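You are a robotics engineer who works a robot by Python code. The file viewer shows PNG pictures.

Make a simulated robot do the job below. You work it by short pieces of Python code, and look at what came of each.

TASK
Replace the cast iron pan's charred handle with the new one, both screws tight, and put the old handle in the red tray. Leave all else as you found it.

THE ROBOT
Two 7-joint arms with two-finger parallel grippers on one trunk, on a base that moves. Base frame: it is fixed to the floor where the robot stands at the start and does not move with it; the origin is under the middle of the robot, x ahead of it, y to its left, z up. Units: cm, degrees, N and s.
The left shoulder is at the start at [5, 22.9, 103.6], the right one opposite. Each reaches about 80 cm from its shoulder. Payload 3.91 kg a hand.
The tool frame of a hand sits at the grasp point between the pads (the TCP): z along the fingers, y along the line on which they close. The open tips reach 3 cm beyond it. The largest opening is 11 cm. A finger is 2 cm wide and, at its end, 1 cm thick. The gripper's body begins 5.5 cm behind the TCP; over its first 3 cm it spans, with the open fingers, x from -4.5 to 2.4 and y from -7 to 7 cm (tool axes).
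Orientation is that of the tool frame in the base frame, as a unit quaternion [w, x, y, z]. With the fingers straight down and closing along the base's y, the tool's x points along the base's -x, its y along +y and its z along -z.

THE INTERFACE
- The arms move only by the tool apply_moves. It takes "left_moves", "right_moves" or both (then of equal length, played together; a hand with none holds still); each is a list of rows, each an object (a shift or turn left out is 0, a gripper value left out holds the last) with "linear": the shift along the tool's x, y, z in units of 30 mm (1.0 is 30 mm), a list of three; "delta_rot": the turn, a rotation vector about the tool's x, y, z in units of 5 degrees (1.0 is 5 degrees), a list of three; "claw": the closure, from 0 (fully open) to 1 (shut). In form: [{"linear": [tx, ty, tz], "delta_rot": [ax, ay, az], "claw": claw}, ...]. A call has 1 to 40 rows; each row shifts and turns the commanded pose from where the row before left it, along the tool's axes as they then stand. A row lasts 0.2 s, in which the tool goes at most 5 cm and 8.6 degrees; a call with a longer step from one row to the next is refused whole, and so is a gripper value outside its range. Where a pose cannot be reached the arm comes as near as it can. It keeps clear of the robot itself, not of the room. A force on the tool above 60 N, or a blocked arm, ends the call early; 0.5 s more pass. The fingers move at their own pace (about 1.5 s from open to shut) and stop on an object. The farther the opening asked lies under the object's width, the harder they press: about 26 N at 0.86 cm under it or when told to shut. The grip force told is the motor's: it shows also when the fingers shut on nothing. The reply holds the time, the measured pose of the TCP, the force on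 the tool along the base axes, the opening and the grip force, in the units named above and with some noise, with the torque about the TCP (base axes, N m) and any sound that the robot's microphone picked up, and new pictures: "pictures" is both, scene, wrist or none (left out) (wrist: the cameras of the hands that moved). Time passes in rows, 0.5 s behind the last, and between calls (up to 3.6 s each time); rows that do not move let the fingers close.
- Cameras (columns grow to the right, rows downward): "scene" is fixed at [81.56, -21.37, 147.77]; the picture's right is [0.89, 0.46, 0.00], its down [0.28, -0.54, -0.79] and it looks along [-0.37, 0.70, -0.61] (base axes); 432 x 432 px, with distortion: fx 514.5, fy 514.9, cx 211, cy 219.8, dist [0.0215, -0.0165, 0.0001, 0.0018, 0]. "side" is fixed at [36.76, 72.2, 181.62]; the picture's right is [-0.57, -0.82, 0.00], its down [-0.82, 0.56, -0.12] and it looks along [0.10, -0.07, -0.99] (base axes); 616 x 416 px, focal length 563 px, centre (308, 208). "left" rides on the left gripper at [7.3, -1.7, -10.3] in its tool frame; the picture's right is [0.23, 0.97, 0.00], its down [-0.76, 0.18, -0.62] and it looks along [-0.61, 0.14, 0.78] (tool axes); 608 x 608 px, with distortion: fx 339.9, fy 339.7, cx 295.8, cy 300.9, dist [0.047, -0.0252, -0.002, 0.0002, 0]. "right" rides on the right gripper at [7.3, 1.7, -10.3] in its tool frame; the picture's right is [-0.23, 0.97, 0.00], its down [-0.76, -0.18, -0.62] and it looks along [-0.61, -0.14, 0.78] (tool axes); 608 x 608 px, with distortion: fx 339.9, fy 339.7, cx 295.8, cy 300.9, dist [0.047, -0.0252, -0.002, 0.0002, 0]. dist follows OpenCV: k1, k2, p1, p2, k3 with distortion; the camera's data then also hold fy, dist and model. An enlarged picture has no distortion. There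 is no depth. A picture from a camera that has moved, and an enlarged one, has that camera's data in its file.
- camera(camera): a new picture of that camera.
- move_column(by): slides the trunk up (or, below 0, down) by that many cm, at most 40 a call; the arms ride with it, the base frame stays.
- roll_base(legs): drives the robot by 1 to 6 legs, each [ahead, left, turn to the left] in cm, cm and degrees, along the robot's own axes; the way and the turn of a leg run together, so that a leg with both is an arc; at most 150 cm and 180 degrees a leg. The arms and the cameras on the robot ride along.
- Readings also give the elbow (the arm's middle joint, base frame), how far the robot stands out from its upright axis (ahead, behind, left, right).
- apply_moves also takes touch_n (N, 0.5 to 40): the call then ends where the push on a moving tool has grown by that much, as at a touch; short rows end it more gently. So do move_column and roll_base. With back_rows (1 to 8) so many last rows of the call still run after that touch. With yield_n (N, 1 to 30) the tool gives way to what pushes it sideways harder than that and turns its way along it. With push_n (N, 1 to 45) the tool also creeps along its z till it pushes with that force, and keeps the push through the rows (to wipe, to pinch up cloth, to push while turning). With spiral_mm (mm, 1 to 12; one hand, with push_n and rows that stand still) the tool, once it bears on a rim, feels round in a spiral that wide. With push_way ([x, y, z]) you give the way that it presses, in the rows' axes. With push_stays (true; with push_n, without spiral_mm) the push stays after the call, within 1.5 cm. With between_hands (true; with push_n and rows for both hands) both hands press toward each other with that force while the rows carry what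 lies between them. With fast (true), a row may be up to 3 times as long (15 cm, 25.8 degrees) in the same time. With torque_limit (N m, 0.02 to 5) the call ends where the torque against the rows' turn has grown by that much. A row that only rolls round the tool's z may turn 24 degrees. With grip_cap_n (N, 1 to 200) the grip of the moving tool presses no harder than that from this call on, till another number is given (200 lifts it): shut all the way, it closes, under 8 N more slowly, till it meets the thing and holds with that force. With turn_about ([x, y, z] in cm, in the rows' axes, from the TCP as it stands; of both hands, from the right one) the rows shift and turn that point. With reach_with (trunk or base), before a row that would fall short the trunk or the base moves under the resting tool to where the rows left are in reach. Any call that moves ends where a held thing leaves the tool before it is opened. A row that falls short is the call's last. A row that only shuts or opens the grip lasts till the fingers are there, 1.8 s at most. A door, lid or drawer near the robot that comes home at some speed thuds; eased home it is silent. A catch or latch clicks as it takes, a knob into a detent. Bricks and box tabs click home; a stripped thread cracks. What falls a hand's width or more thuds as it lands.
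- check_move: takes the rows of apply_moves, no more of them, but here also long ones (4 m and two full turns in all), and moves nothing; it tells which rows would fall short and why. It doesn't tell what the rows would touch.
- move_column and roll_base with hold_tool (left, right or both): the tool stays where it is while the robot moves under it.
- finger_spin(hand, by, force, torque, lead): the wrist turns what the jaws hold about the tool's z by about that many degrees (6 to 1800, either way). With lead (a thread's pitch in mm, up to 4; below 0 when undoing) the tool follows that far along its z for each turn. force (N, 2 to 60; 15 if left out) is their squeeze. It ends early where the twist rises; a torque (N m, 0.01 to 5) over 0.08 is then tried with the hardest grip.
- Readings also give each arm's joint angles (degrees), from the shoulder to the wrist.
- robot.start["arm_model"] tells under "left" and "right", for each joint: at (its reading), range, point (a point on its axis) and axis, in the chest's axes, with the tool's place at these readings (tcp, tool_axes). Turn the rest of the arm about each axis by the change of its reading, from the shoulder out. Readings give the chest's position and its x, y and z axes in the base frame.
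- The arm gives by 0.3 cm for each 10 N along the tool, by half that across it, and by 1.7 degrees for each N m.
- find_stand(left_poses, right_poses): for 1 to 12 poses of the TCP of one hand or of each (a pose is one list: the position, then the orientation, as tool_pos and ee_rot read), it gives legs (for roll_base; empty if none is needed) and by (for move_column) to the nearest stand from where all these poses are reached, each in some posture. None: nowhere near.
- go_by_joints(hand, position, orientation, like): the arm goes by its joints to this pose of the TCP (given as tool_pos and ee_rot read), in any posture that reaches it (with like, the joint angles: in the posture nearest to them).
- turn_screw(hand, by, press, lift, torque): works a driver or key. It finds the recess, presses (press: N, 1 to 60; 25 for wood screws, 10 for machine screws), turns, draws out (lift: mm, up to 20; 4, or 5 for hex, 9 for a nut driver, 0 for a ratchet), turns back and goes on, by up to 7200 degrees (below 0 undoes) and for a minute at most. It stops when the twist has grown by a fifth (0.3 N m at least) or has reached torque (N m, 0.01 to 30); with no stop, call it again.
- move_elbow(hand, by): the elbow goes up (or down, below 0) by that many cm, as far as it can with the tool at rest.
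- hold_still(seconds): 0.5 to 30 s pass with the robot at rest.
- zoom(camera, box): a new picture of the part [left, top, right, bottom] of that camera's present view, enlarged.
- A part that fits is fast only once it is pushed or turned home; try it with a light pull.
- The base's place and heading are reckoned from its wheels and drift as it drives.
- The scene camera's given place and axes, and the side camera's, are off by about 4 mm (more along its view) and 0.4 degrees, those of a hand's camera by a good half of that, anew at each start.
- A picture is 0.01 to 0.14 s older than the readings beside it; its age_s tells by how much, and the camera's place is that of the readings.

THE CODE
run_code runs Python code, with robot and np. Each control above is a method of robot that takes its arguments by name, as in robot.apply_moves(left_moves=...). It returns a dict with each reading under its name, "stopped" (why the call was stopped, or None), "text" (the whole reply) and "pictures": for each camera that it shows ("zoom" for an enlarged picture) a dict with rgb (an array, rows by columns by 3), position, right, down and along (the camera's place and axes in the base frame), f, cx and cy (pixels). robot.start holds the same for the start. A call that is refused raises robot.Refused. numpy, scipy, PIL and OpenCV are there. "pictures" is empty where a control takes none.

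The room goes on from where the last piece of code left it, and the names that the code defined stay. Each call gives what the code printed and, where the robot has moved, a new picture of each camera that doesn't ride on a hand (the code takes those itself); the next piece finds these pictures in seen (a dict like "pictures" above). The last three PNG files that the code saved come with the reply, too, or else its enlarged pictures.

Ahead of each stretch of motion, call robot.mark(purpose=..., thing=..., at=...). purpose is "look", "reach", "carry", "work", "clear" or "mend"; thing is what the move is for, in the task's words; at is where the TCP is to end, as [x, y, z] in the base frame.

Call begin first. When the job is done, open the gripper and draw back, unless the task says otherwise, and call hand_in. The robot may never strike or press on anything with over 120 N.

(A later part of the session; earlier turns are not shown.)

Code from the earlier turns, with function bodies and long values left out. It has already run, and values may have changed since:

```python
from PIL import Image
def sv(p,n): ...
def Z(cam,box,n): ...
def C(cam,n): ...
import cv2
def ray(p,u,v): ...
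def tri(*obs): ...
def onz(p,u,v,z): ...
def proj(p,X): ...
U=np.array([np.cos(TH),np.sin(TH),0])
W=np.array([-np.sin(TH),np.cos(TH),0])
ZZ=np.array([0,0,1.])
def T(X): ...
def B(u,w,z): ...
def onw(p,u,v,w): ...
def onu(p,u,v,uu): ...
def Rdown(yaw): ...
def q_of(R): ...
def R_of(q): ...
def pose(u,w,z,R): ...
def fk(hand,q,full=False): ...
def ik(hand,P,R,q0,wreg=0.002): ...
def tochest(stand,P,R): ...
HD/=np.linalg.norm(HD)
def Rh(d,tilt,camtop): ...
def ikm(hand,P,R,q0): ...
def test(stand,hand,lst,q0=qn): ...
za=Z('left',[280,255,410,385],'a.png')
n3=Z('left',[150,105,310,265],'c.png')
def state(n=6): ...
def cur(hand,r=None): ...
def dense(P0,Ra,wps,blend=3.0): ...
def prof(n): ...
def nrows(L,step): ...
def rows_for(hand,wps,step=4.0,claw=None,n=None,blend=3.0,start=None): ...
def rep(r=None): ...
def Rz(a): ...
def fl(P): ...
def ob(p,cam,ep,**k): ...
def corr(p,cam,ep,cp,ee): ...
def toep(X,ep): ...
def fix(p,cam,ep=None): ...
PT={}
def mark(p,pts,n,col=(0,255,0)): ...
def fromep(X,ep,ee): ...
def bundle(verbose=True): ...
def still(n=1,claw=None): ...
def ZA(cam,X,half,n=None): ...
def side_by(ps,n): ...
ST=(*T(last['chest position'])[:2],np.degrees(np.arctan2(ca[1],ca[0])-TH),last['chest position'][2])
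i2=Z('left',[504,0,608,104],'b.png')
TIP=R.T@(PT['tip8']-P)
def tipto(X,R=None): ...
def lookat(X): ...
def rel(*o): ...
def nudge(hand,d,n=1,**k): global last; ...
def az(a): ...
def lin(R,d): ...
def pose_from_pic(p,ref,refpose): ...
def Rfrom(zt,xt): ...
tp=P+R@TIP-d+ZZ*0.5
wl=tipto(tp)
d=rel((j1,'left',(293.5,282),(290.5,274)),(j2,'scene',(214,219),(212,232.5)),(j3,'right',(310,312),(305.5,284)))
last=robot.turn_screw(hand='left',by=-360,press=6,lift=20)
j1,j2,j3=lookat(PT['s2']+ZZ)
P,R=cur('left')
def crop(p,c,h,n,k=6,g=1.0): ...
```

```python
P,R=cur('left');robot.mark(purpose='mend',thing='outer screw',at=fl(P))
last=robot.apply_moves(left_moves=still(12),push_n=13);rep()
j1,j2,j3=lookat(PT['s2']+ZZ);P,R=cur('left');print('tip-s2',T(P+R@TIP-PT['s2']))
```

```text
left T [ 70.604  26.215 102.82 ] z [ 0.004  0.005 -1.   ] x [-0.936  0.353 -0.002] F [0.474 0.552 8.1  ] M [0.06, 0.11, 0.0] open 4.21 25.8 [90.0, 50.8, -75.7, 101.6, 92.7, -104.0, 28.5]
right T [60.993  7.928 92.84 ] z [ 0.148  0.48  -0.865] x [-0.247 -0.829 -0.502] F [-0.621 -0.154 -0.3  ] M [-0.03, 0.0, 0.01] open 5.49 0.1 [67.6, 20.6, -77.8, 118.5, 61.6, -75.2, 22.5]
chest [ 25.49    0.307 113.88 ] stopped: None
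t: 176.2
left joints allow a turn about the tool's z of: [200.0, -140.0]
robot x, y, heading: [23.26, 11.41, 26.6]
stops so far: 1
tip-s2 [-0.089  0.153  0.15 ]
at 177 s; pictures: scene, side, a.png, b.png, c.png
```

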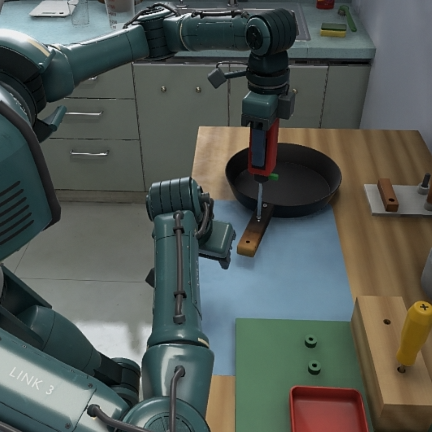

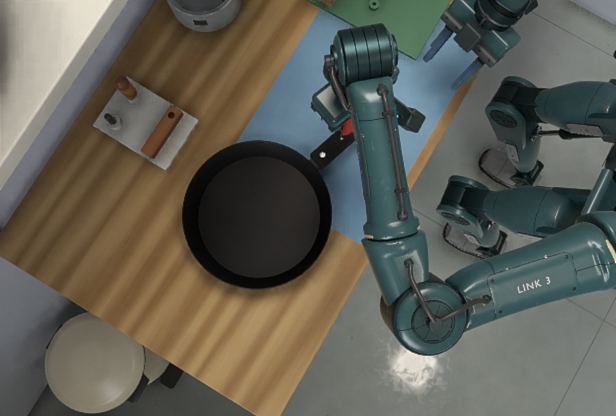

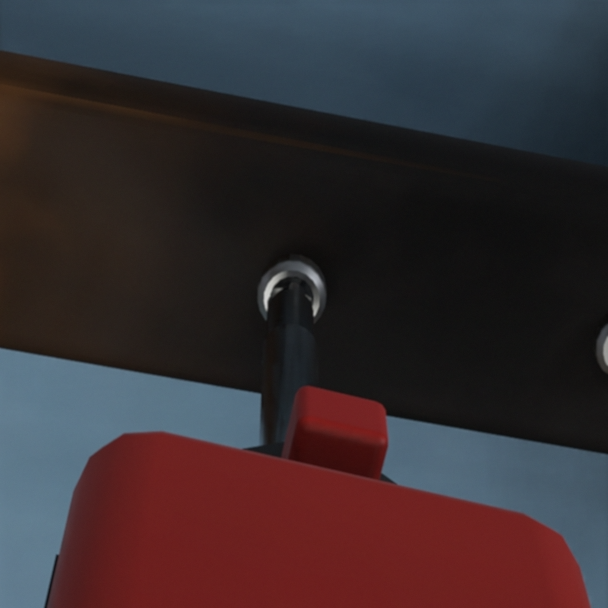

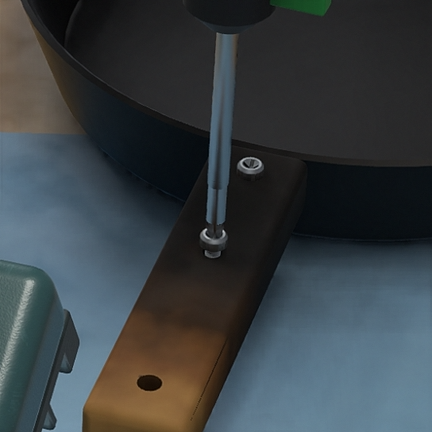

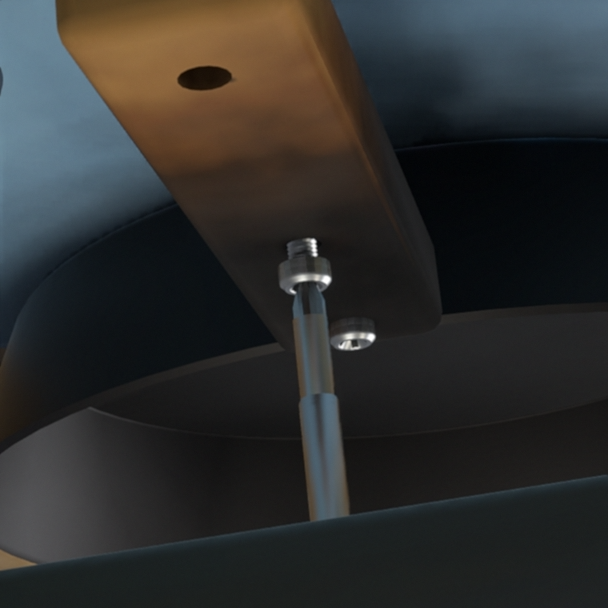

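```python
P,R=cur('left');robot.mark(purpose='carry',thing='outer screw',at=fl(P+ZZ*2))
last=robot.apply_moves(left_moves=[lin(R,ZZ*z) for z in (.12,.12,.1,.08,.08,.08,.1,.1)]);rep()
j1,j2,j3=lookat(PT['s2']+ZZ);P,R=cur('left');print('tip-s2',T(P+R@TIP-PT['s2']))
```

```text
left T [ 70.613  26.233 102.92 ] z [-0.002  0.001 -1.   ] x [-0.936  0.353  0.002] F [-0.656 -0.469 -3.   ] M [0.0, -0.01, 0.01] open 4.21 26.5 [90.1, 50.8, -75.6, 101.4, 92.9, -104.3, 28.4]
right T [61.051  7.957 92.83 ] z [ 0.146  0.479 -0.865] x [-0.247 -0.829 -0.501] F [-0.594  0.383  0.3  ] M [0.01, 0.0, 0.0] open 5.49 0.1 [67.7, 20.6, -77.8, 118.5, 61.6, -75.3, 22.5]
chest [ 25.655   0.33  113.96 ] stopped: None
t: 178.5
left joints allow a turn about the tool's z of: [200.0, -140.0]
robot x, y, heading: [23.26, 11.41, 26.6]
stops so far: 1
tip-s2 [-0.182  0.104  0.25 ]
at 179 s; pictures: scene, side, a.png, b.png, c.png
```

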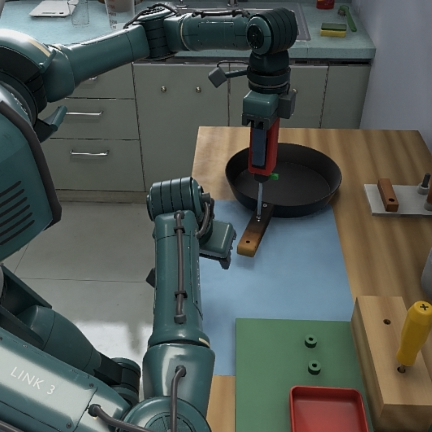

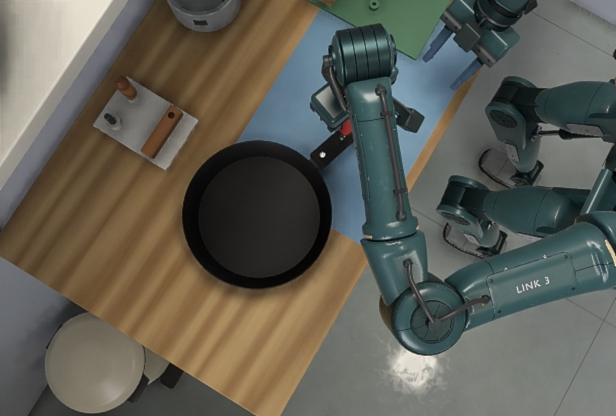

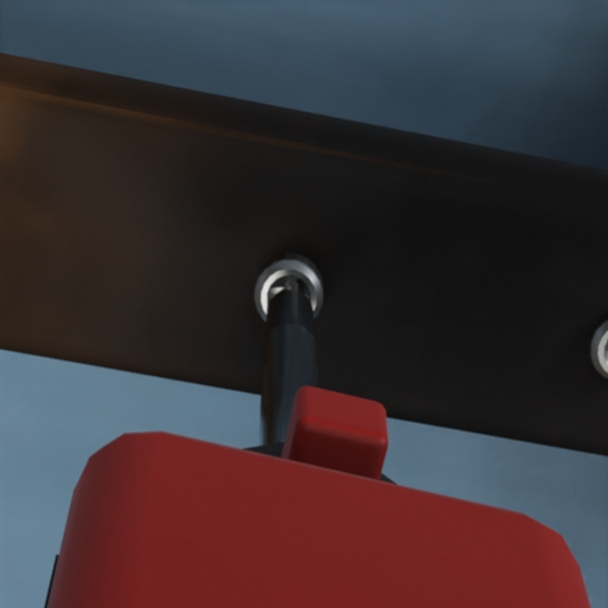

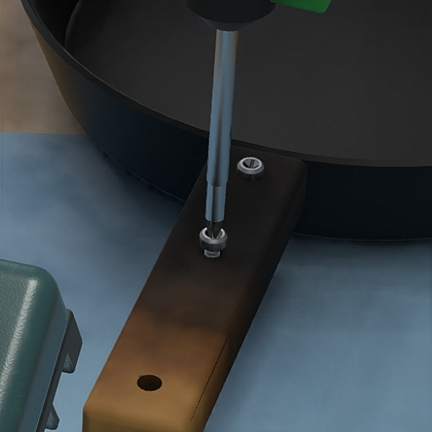

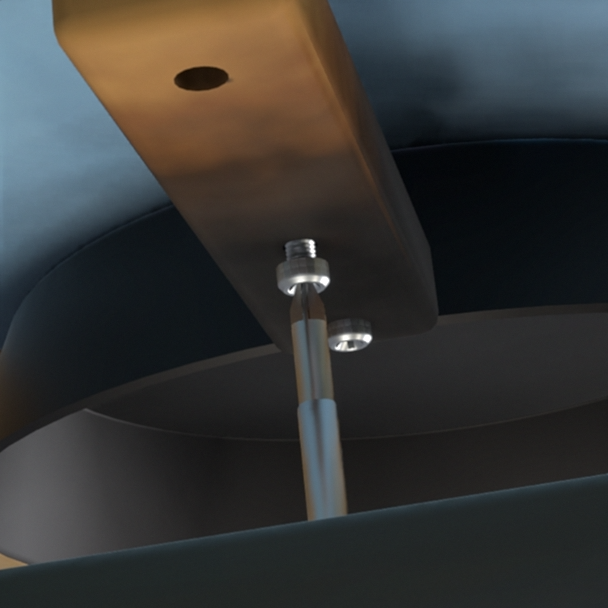

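```python
P,R=cur('left')
last=robot.apply_moves(left_moves=[lin(R,-W*0.07+U*0.02)]+[lin(R,ZZ*z) for z in (.06,.08,.1,.1)]);rep()
j1,j2,j3=lookat(PT['s2']+ZZ);P,R=cur('left');print('tip-s2',T(P+R@TIP-PT['s2']))
```

```text
left T [ 70.618  26.077 103.27 ] z [-0.002  0.001 -1.   ] x [-0.936  0.353  0.002] F [ 0.776 -0.467 -3.8  ] M [0.01, 0.0, 0.0] open 4.21 25.8 [90.4, 50.7, -75.3, 101.4, 93.2, -104.7, 28.6]
right T [61.046  7.948 92.82 ] z [ 0.146  0.479 -0.865] x [-0.247 -0.829 -0.501] F [0.656 0.469 0.7  ] M [-0.01, 0.02, 0.01] open 5.49 0.1 [67.6, 20.6, -77.8, 118.5, 61.6, -75.3, 22.5]
chest [ 25.651   0.321 113.96 ] stopped: None
t: 179.7
left joints allow a turn about the tool's z of: [200.0, -140.0]
robot x, y, heading: [23.26, 11.41, 26.6]
stops so far: 1
tip-s2 [-0.177 -0.053  0.6  ]
at 180 s; pictures: scene, side, a.png, b.png, c.png
```

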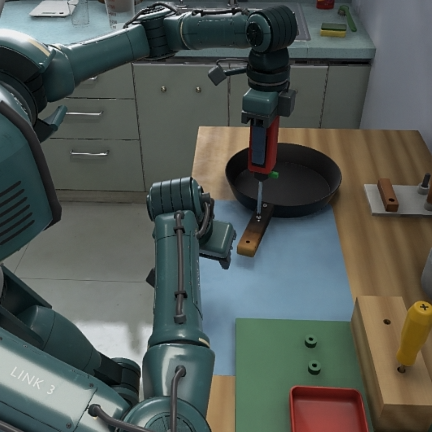

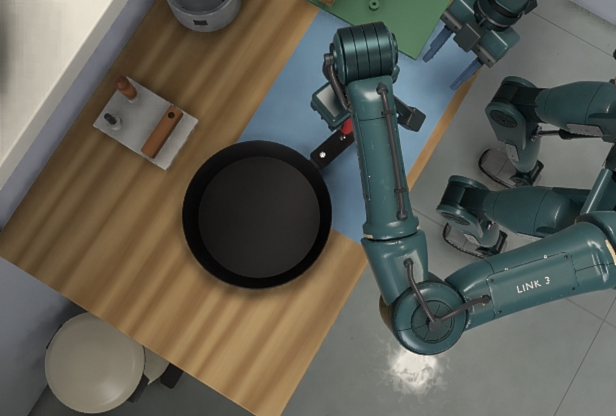

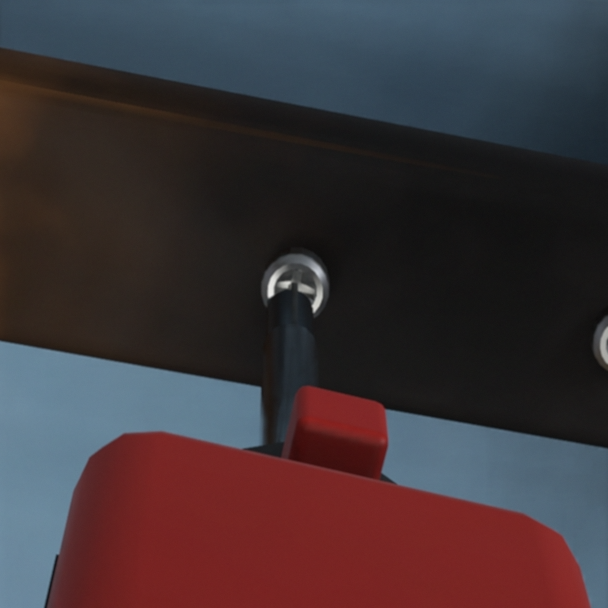

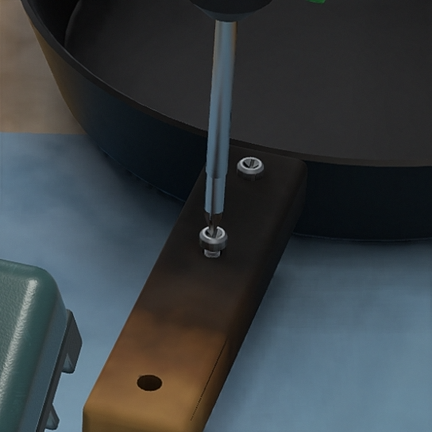

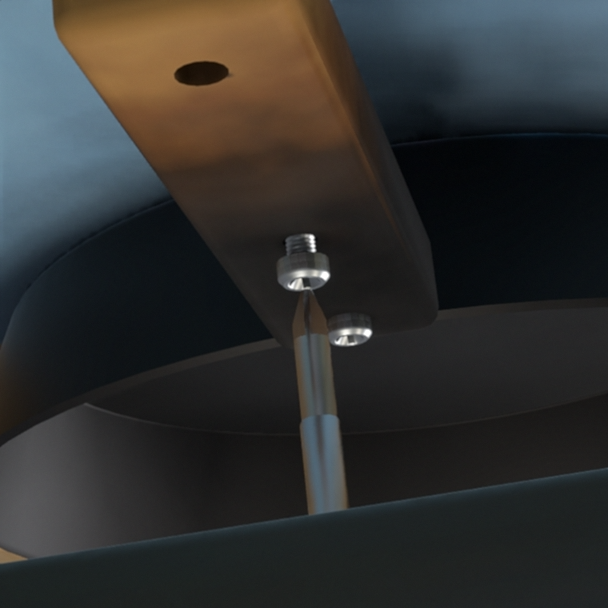

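```python
import glob,os
fs=sorted(glob.glob('*_zoom.png'));print(fs[-24:])
cent=[]
def cr(f,c,h,k): 
    im=np.array(Image.open(f).convert('RGB'))[c[1]-h:c[1]+h,c[0]-h:c[0]+h];return cv2.resize((255*(im/255.)**.6).astype('uint8'),(k,k),interpolation=cv2.INTER_CUBIC)
L=fs[-21:]
rows=[]
for i in range(7):
    a,b,c=L[3*i:3*i+3];rows.append(np.vstack([cr(a,(292,280 if i!=1 else 250),55,220),cr(b,(214,222 if i else 205),36,220),cr(c,(308,300 if i else 350),75,220)]))
Image.fromarray(np.hstack(rows)).save('a.png')
for o in (((fix(i2,'left'),300,530),(fix(n3,'left',1),548,376)),((fix(za,'left',0),541,259),(fix(n3,'left',1),569,308)),((fix(i2,'left'),467,402),(fix(za,'left',0),541,259))):
    X,e=tri(*o);print(T(X),e)
crop(i2,(290,520),80,'b.png',4,.4)
```

```text
[]
Traceback (most recent call last):
  File "code49", line 10, in <module>
    a,b,c=L[3*i:3*i+3];rows.append(np.vstack([cr(a,(292,280 if i!=1 else 250),55,220),cr(b,(214,222 if i else 205),36,220),cr(c,(308,300 if i else 350),75,220)]))
    ^^^^^
ValueError: not enough values to unpack (expected 3, got 0)
at 180 s; pictures: none, as the robot has not moved
```

```python
for o in (((fix(i2,'left'),300,530),(fix(n3,'left',1),548,376)),((fix(za,'left',0),541,259),(fix(n3,'left',1),569,308)),((fix(i2,'left'),467,402),(fix(za,'left',0),541,259))):
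    X,e=tri(*o);print(T(X),e)
crop(i2,(290,520),80,'b.png',4,.4);crop(j1,(292,290),55,'a.png',g=.6);crop(j3,(306,285),60,'c.png',g=.7)
```

```text
[73.682 31.82  84.484] [0.13, 0.13]
[71.447 32.489 84.593] [0.127, 0.127]
[71.675 32.689 84.301] [0.03, 0.03]
at 180 s; pictures: b.png, a.png, c.png
```

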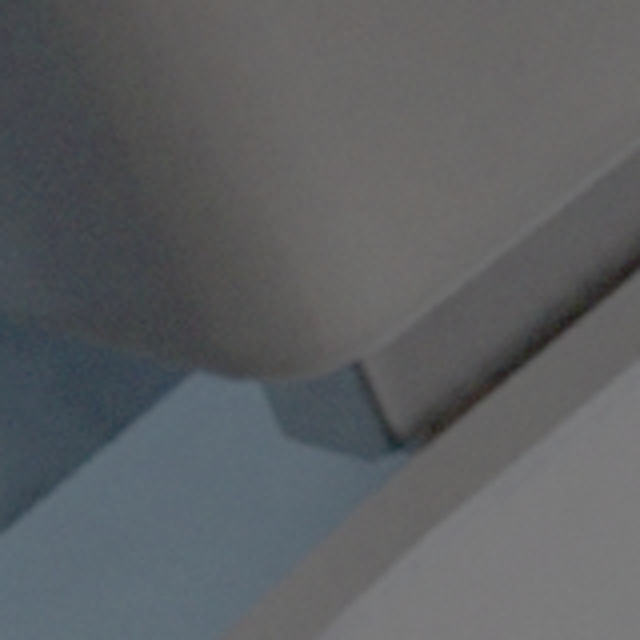

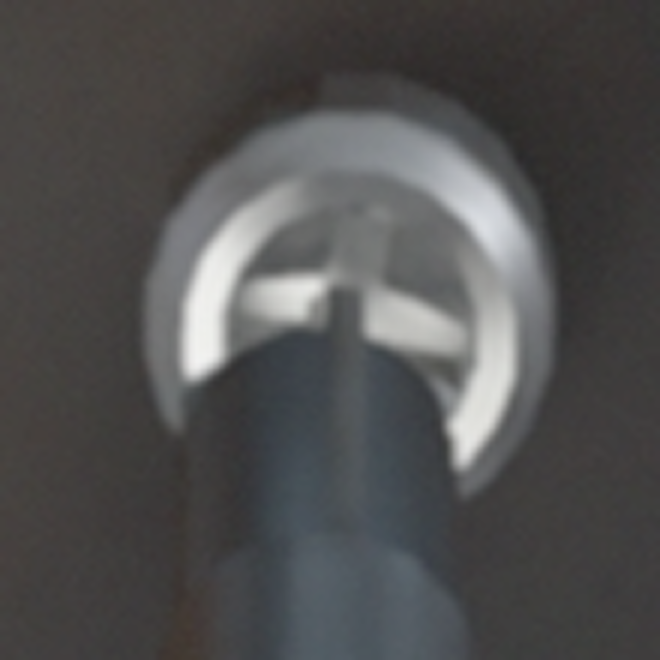

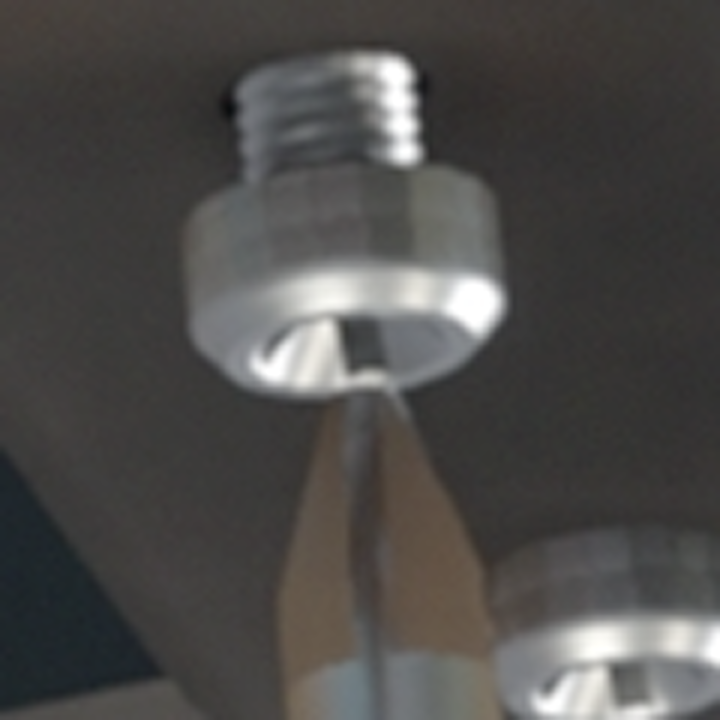

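```python
HIST=[]
def strip(ps,c,h,n,k=200):
    Image.fromarray(np.hstack([cv2.resize((255*(np.asarray(p['rgb'])[c[1]-h:c[1]+h,c[0]-h:c[0]+h]/255.)**.7).astype('uint8'),(k,k),interpolation=cv2.INTER_CUBIC) for p in ps])).save(n)
P,R=cur('left');robot.mark(purpose='mend',thing='outer screw',at=fl(P-ZZ*0.4))
last=robot.apply_moves(left_moves=[lin(R,W*0.03+U*0.04-ZZ*0.2),lin(R,-ZZ*0.2)]+still(14),push_n=15);rep()
ps=[j3]+[ZA('right',PT['s2']+ZZ,52) for _ in range(3)]
last=robot.hold_still(seconds=0.7);rep();ps.append(ZA('right',PT['s2']+ZZ,52))
strip(ps,(306,295),75,'a.png',300);j1=Z('left',[245,110,349,214],'b.png')
```

```text
left T [ 70.464  26.126 102.72 ] z [ 0.005  0.007 -1.   ] x [-0.936  0.353 -0.002] F [-0.505  1.773 12.5  ] M [0.07, 0.17, -0.03] open 4.21 26.1 [89.6, 50.8, -75.3, 101.7, 92.4, -104.3, 28.6]
right T [60.967  7.918 92.86 ] z [ 0.148  0.48  -0.865] x [-0.247 -0.829 -0.502] F [ 0.503 -0.342  0.1  ] M [0.02, -0.04, -0.02] open 5.49 0.1 [67.6, 20.6, -77.8, 118.5, 61.6, -75.2, 22.5]
chest [ 25.404   0.192 113.95 ] stopped: None
t: 183.1
left joints allow a turn about the tool's z of: [200.0, -140.0]
robot x, y, heading: [23.26, 11.41, 26.6]
stops so far: 1
left T [ 70.464  26.126 102.73 ] z [ 0.005  0.007 -1.   ] x [-0.936  0.353 -0.002] F [-1.021  1.13  13.4  ] M [0.1, 0.18, 0.0] open 4.21 26.0 [89.6, 50.8, -75.3, 101.7, 92.4, -104.3, 28.6]
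right T [60.967  7.918 92.86 ] z [ 0.148  0.48  -0.865] x [-0.247 -0.829 -0.502] F [-0.035 -0.314  0.2  ] M [-0.01, -0.03, 0.01] open 5.49 0.0 [67.6, 20.6, -77.8, 118.5, 61.6, -75.2, 22.5]
chest [ 25.404   0.192 113.95 ] stopped: None
t: 183.9
robot x, y, heading: [23.26, 11.41, 26.6]
stops so far: 1
at 184 s; pictures: scene, side, a.png, b.png
```

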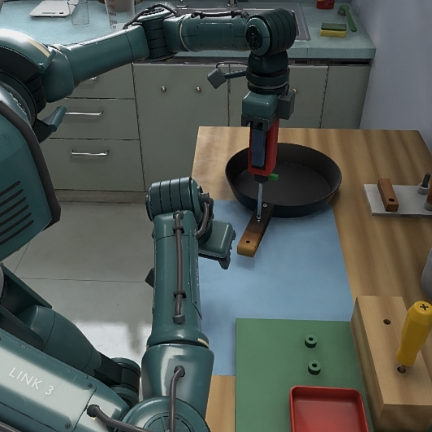

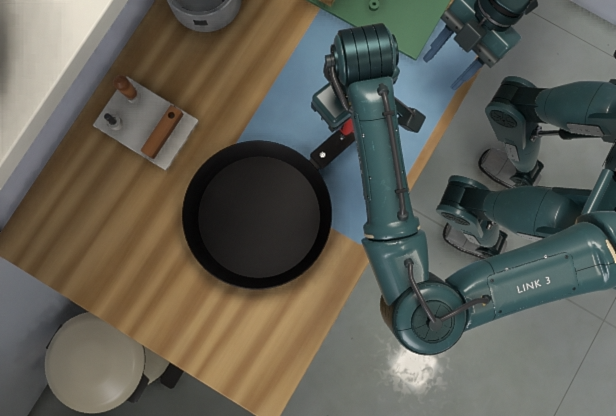

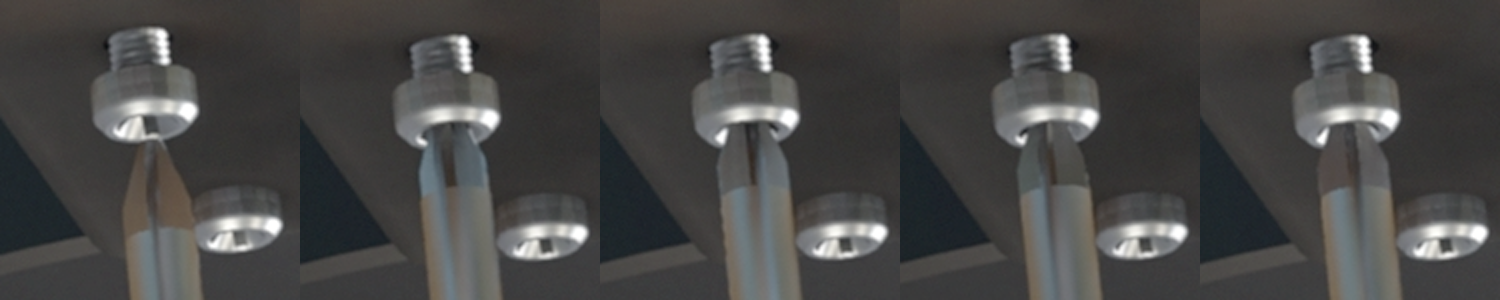

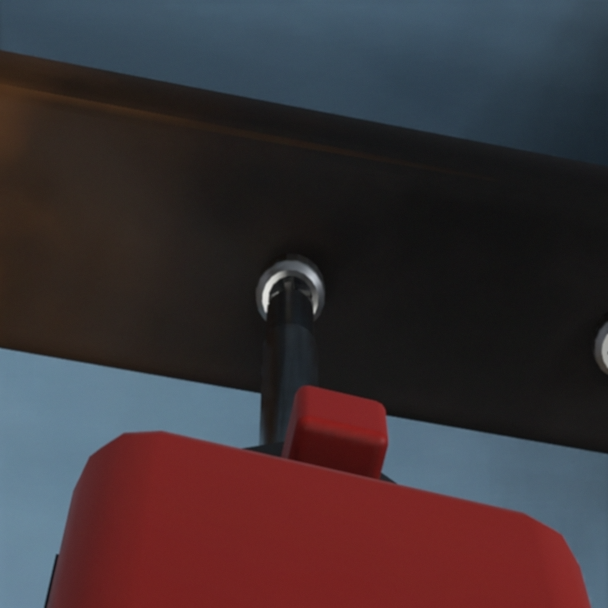

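```python
def side_force(r=None):
    r=r or last;M=np.array(r['left_moment']);return T([-M[1]/.17,M[0]/.17,0])[:2]
last=robot.apply_moves(left_moves=still(9),push_n=2);rep();print('side',side_force())
j1,j2,j3=lookat(PT['s2']+ZZ);HIST.append((j1,j2,j3));crop(j1,(292,290),55,'a.png',g=.6);crop(j2,(212,228),36,'b.png',9,g=.6);crop(j3,(306,285),60,'c.png',g=.7)
```

```text
left T [ 70.508  26.27  102.79 ] z [-0.     0.004 -1.   ] x [-0.936  0.351  0.002] F [-0.036  1.117 -0.4  ] M [-0.03, 0.01, -0.01] open 4.21 26.1 [89.6, 50.8, -75.1, 101.5, 92.6, -104.4, 28.5]
right T [61.037  7.952 92.83 ] z [ 0.146  0.479 -0.865] x [-0.247 -0.829 -0.501] F [-0.83  -0.609 -0.3  ] M [-0.02, 0.04, 0.0] open 5.49 0.1 [67.6, 20.6, -77.8, 118.5, 61.6, -75.3, 22.5]
chest [ 25.523   0.258 113.92 ] stopped: None
t: 189.8
left joints allow a turn about the tool's z of: [200.0, -140.0]
robot x, y, heading: [23.26, 11.41, 26.6]
stops so far: 1
side [-0.127 -0.136]
at 190 s; pictures: scene, side, a.png, b.png, c.png
```

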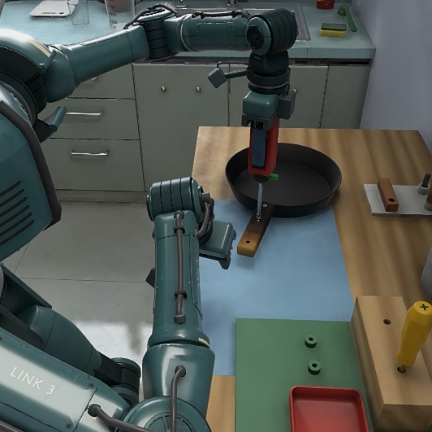

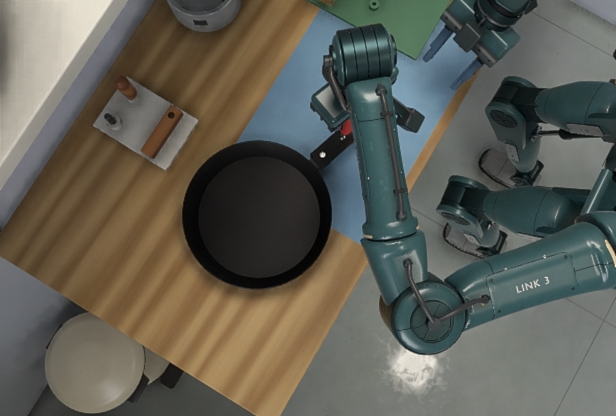

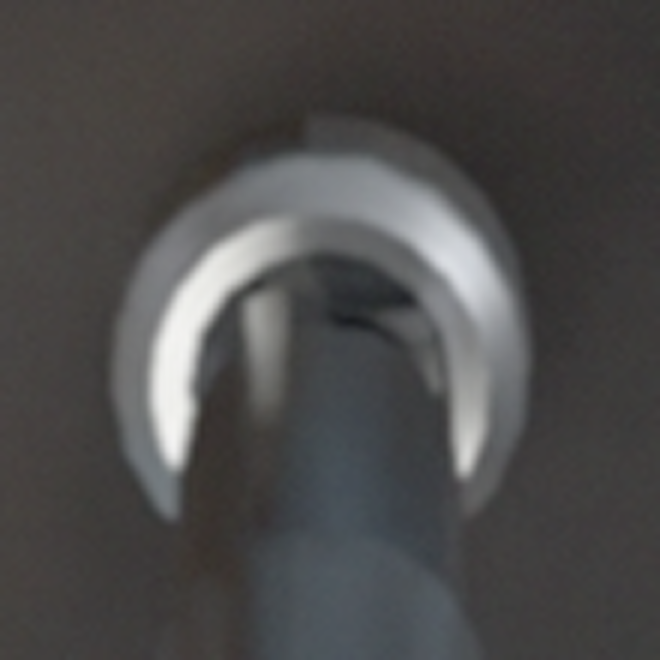

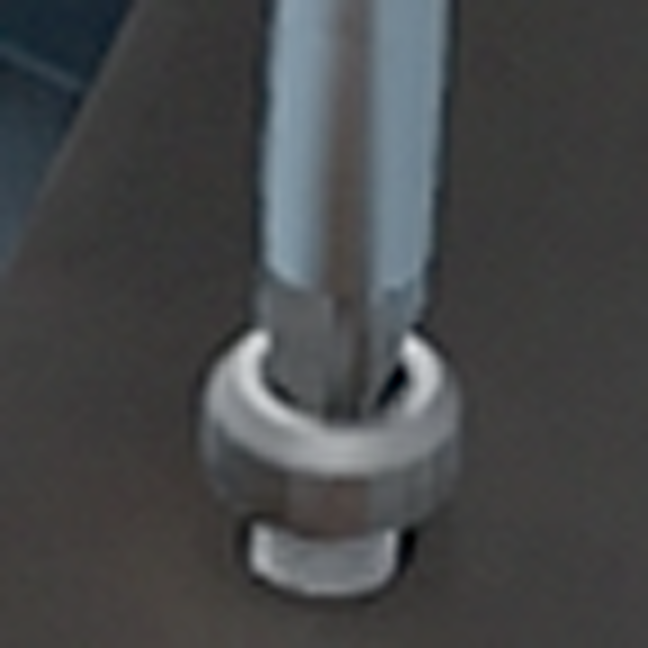

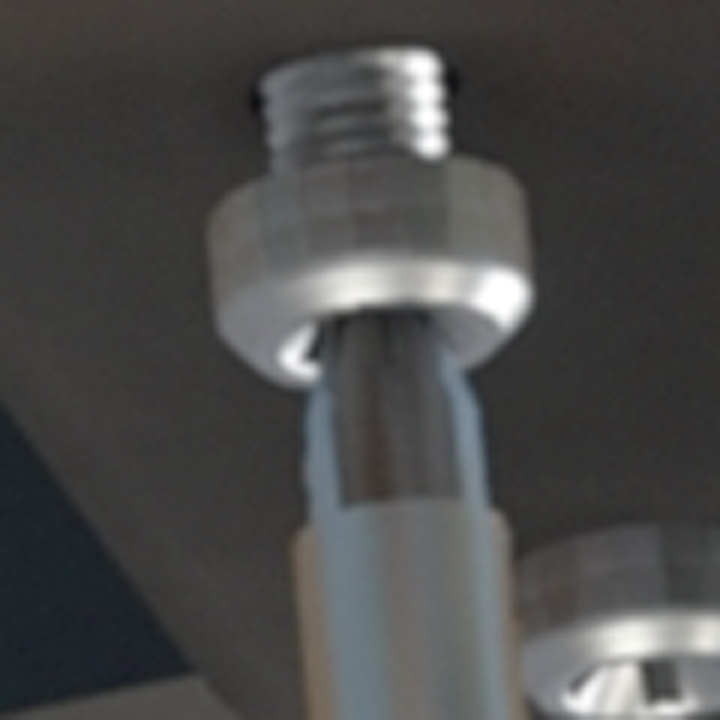

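```python
P,R=cur('left');robot.mark(purpose='carry',thing='outer screw',at=fl(P+ZZ*0.7))
last=robot.apply_moves(left_moves=[lin(R,ZZ*0.1-W*0.025),lin(R,ZZ*0.1-W*0.025)]+[lin(R,ZZ*z) for z in (.1,.12,.15,.15)]);rep();print('side',side_force())
j1,j2,j3=lookat(PT['s2']+ZZ);HIST.append((j1,j2,j3))
```

```text
left T [ 70.403  26.209 103.31 ] z [ 0.002  0.004 -1.   ] x [-0.936  0.351 -0.   ] F [-0.049  0.133 -2.7  ] M [-0.02, -0.01, -0.01] open 4.21 25.8 [90.1, 50.7, -74.8, 101.3, 93.1, -105.1, 28.4]
right T [61.051  7.957 92.82 ] z [ 0.146  0.479 -0.865] x [-0.247 -0.829 -0.501] F [-0.007  0.223 -0.1  ] M [-0.03, 0.0, 0.01] open 5.49 0.0 [67.6, 20.6, -77.8, 118.5, 61.6, -75.3, 22.5]
chest [ 25.541   0.272 113.92 ] stopped: None
t: 191.2
left joints allow a turn about the tool's z of: [200.0, -140.0]
robot x, y, heading: [23.26, 11.41, 26.6]
stops so far: 1
side [ 0.004 -0.131]
at 191 s; pictures: scene, side, a.png, b.png, c.png
```

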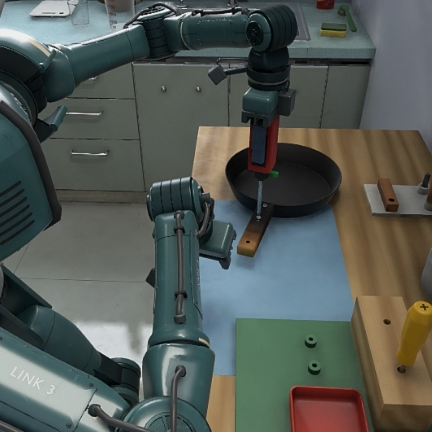

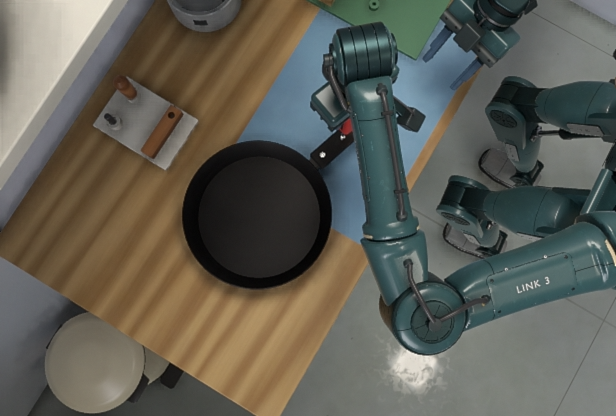

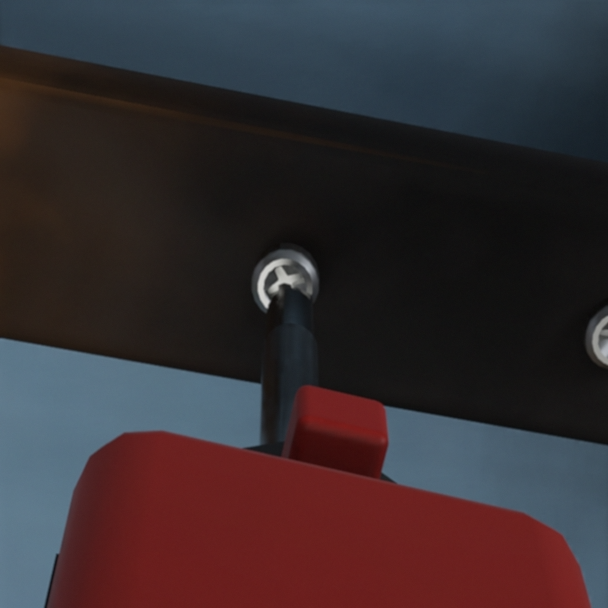

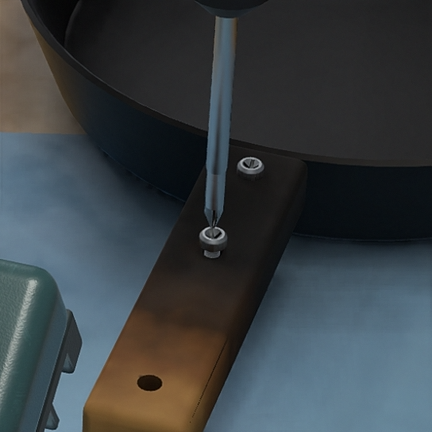

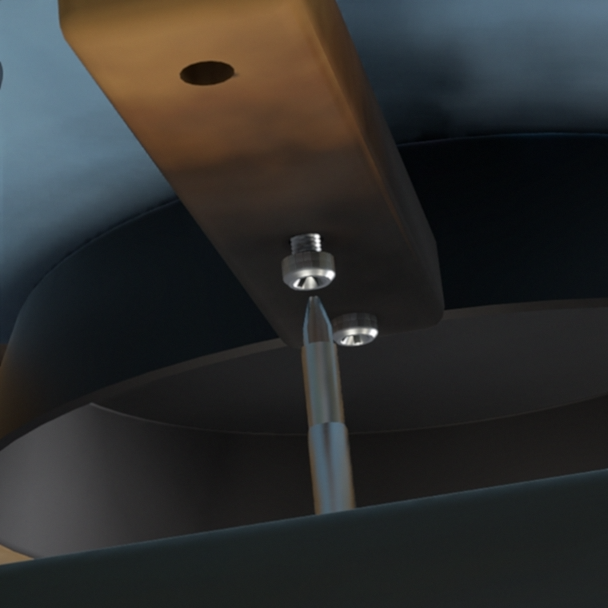

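```python
TIP=np.array([0.08,-0.07,16.9]);RL=Rdown(-20.7)
P,R=cur('left');t0=P+R@TIP;t1=t0+B(1.40,4.31,-0.05)
robot.mark(purpose='reach',thing='inner screw of the charred handle',at=fl(tipto(t1)[0]))
last=robot.apply_moves(left_moves=rows_for('left',[tipto(t0+ZZ*0.7),tipto(t1+ZZ*0.4),tipto(t1)],step=1.5,blend=0.6));rep()
j1,j2,j3=lookat(PT['s1']);HIST.append((j1,j2,j3))
```

```text
left T [ 72.033  30.566 103.33 ] z [-0.     0.004 -1.   ] x [-0.936  0.351  0.002] F [-0.432 -0.462 -3.2  ] M [0.03, 0.02, 0.01] open 4.21 25.6 [89.7, 53.9, -74.1, 96.3, 91.5, -105.6, 20.0]
right T [61.051  7.957 92.81 ] z [ 0.146  0.479 -0.865] x [-0.247 -0.829 -0.501] F [ 0.078 -1.027  0.3  ] M [-0.02, 0.03, 0.02] open 5.49 0.1 [67.6, 20.6, -77.8, 118.5, 61.6, -75.3, 22.5]
chest [ 25.545   0.281 113.92 ] stopped: None
t: 192.7
left joints allow a turn about the tool's z of: [190.0, -150.0]
robot x, y, heading: [23.26, 11.41, 26.6]
stops so far: 1
at 193 s; pictures: scene, side, a.png, b.png, c.png
```

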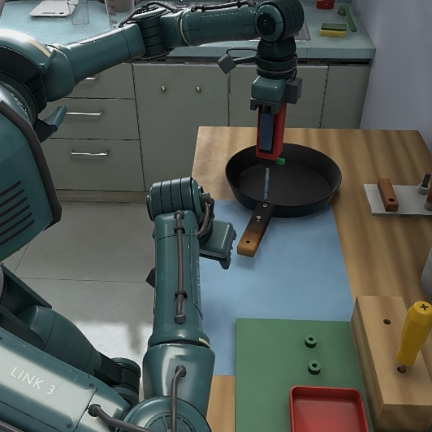

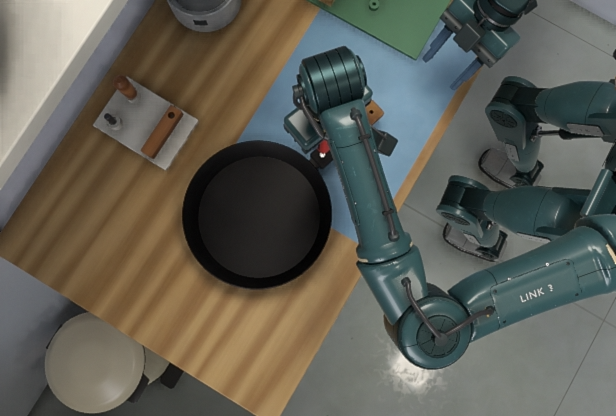

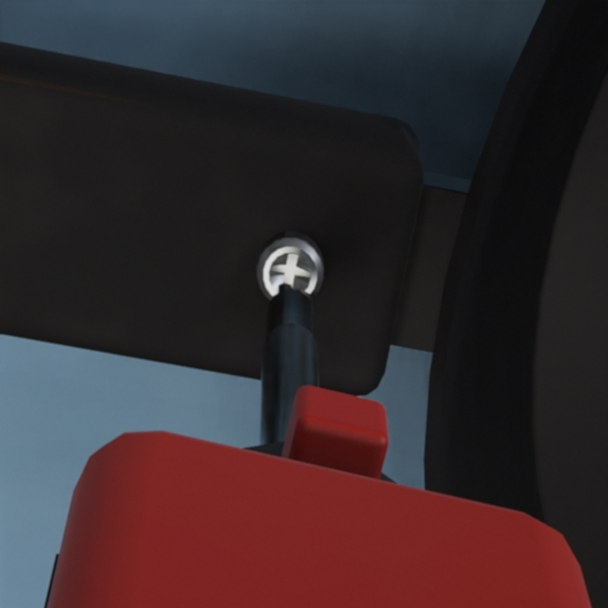

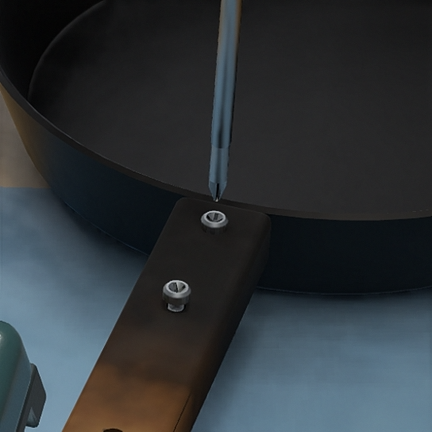

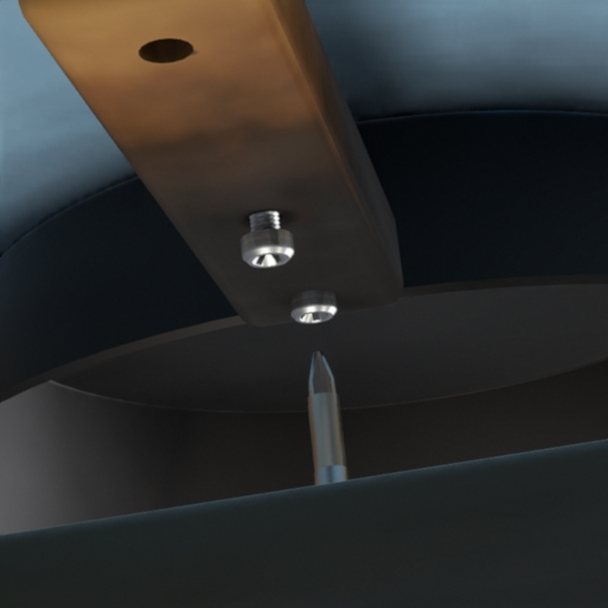

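```python
d=rel((j1,'left',(293.5,285),(290,272)),(j2,'scene',(217,202),(214.5,217)),(j3,'right',(317.5,351),(315,315.5)))
assert np.linalg.norm(d[:2])<0.15
P,R=cur('left');AIM1=(P,R);robot.mark(purpose='work',thing='inner screw of the charred handle',at=fl(P-ZZ*0.4))
last=robot.turn_screw(hand='left',by=-7200,press=11,lift=4);rep();print('side',side_force())
j1,j2,j3=lookat(PT['s1']);HIST.append((j1,j2,j3))
```

```text
a [71.925 30.631 86.391] [0.186, 0.124, 0.146] b [71.896 30.603 85.729] [0.141, 0.083, 0.096] a-b [0.029 0.029 0.662]
left T [ 72.263  30.78  102.79 ] z [-0.005 -0.007 -1.   ] x [-0.934  0.357  0.002] F [ 0.427 -0.747 -3.4  ] M [-0.06, 0.04, -0.02] open 4.21 26.2 [86.7, 53.6, -71.1, 95.8, 90.1, -106.5, 19.2]
right T [61.041  7.961 92.82 ] z [ 0.146  0.479 -0.865] x [-0.247 -0.829 -0.501] F [0.656 0.469 0.3  ] M [-0.01, -0.01, 0.0] open 5.49 0.1 [67.6, 20.6, -77.8, 118.5, 61.6, -75.3, 22.5]
chest [ 25.531   0.277 113.92 ] stopped: it comes no further out
t: 272.7
robot x, y, heading: [23.26, 11.41, 26.6]
stops so far: 1
turned: 0.0
stopped: it comes no further out
side [-0.361 -0.222]
at 273 s; pictures: scene, side, a.png, b.png, c.png
```

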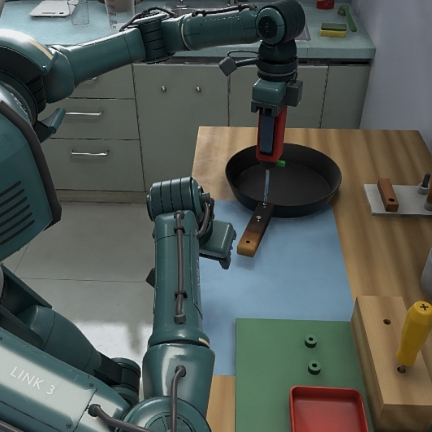

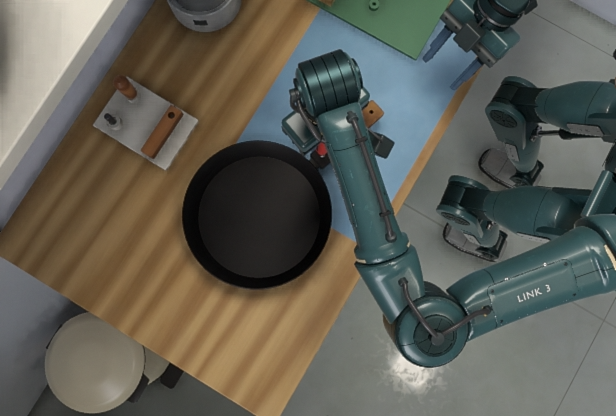

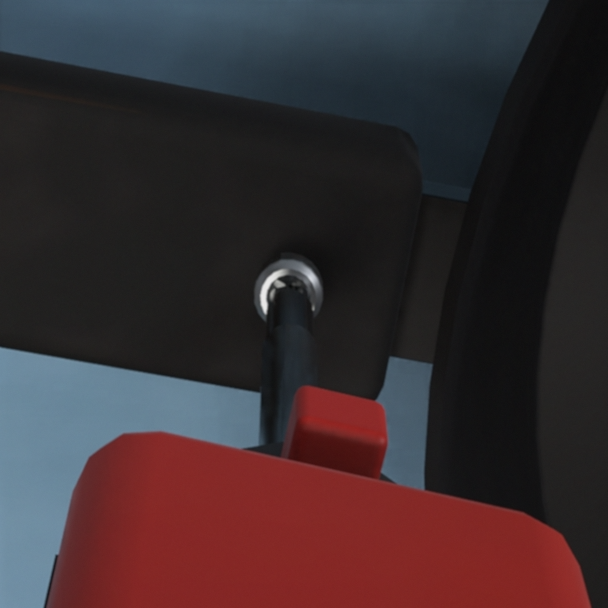

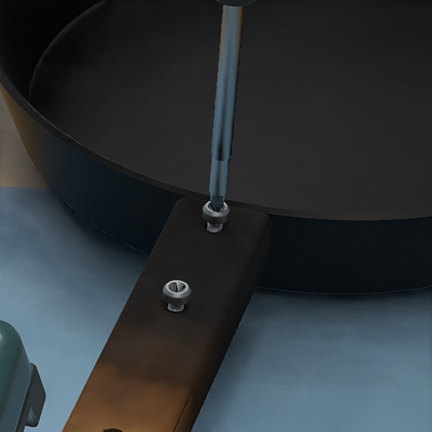

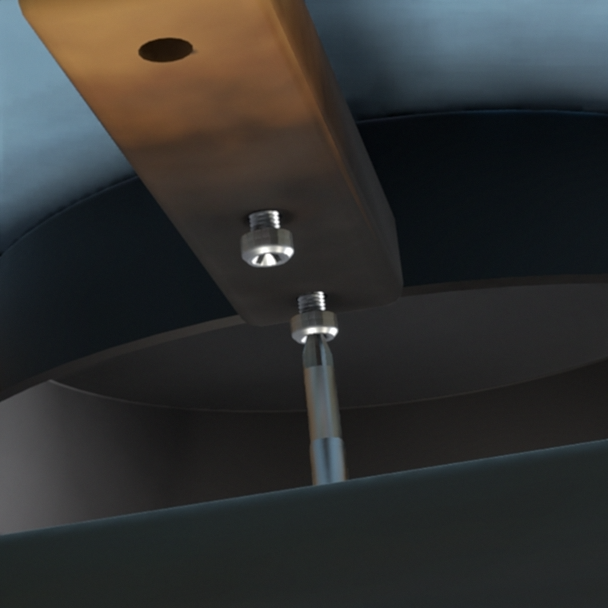

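```python
P,R=cur('left');robot.mark(purpose='clear',thing='inner screw',at=fl(P+ZZ*1.0))
last=robot.apply_moves(left_moves=[lin(R,ZZ*0.1-W*0.05-U*0.04)]+[lin(R,ZZ*z) for z in (.2,.3,.4)]);rep()
j3=ZA('right',PT['s1'],52,'a.png')
for t in (25,30,35):
    Rr=Rh(HD,t,False);test(ST,'right',[(*T(X-Rr@[.67,0,2.67]),Rr) for X in (PT['s1']+ZZ*.3,PT['s1']+ZZ*3,PT['seat1']+ZZ*.5,PT['seat2']+ZZ*.5)])
test(ST,'left',[(80,45,106,Rdown(-90))])
```

```text
left T [ 72.101  30.667 103.72 ] z [-0.002 -0.004 -1.   ] x [-0.934  0.357  0.   ] F [ 0.594 -0.383 -3.2  ] M [0.0, 0.0, 0.05] open 4.21 26.3 [88.1, 53.5, -71.8, 95.7, 90.9, -106.8, 19.4]
right T [61.046  7.97  92.8  ] z [ 0.146  0.479 -0.865] x [-0.247 -0.829 -0.501] F [-0.062 -0.852  0.7  ] M [0.04, 0.02, -0.02] open 5.49 0.0 [67.4, 20.6, -78.0, 118.4, 61.2, -75.0, 22.4]
chest [ 25.582   0.242 114.02 ] stopped: None
t: 274.0
left joints allow a turn about the tool's z of: [190.0, -150.0]
robot x, y, heading: [23.26, 11.41, 26.6]
stops so far: 1
   right (np.float64(71.89945290689833), np.float64(30.008809446394096), np.float64(88.68154449519719)) 1.94 [77, -23, -90, 47, 78, -59, -1]
   right (np.float64(71.89945290689833), np.float64(30.008809446394096), np.float64(91.38154449519719)) 1.77 [81, -23, -90, 48, 82, -60, 0]
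   right (np.float64(78.11790435692104), np.float64(-0.42931369986547296), np.float64(85.23483938956223)) 0.0 [67, 24, -77, 83, 76, -66, -16]
   right (np.float64(78.11362056862195), np.float64(-5.422039719800678), np.float64(85.24226226108277)) 0.0 [65, 32, -76, 87, 78, -66, -20]
   right (np.float64(71.83166257869979), np.float64(29.78526369804114), np.float64(88.62583629654752)) 0.54 [76, -23, -90, 47, 78, -55, -1]
   right (np.float64(71.83166257869979), np.float64(29.78526369804114), np.float64(91.32583629654752)) 0.35 [80, -23, -90, 48, 81, -57, 0]
   right (np.float64(78.05011402872252), np.float64(-0.6528594482184273), np.float64(85.17913119091256)) 0.0 [63, 27, -74, 85, 75, -63, -18]
   right (np.float64(78.04583024042341), np.float64(-5.6455854681536355), np.float64(85.1865540624331)) 0.0 [61, 34, -71, 89, 78, -63, -23]
   right (np.float64(71.7655392194377), np.float64(29.567214955356754), np.float64(88.54998063904988)) 0.0 [72, -21, -85, 51, 71, -53, 0]
   right (np.float64(71.7655392194377), np.float64(29.567214955356754), np.float64(91.24998063904988)) 0.0 [76, -20, -85, 53, 73, -54, 1]
   right (np.float64(77.98399066946041), np.float64(-0.8709081909028086), np.float64(85.10327553341492)) 0.0 [59, 28, -69, 87, 74, -59, -21]
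   right (np.float64(77.97970688116132), np.float64(-5.863634210838017), np.float64(85.11069840493546)) 0.0 [57, 35, -67, 90, 79, -60, -27]
   left (80, 45, 106) 0.0 [107, 48, -100, 56, 97, -98, -85]
at 274 s; pictures: scene, side, a.png
```

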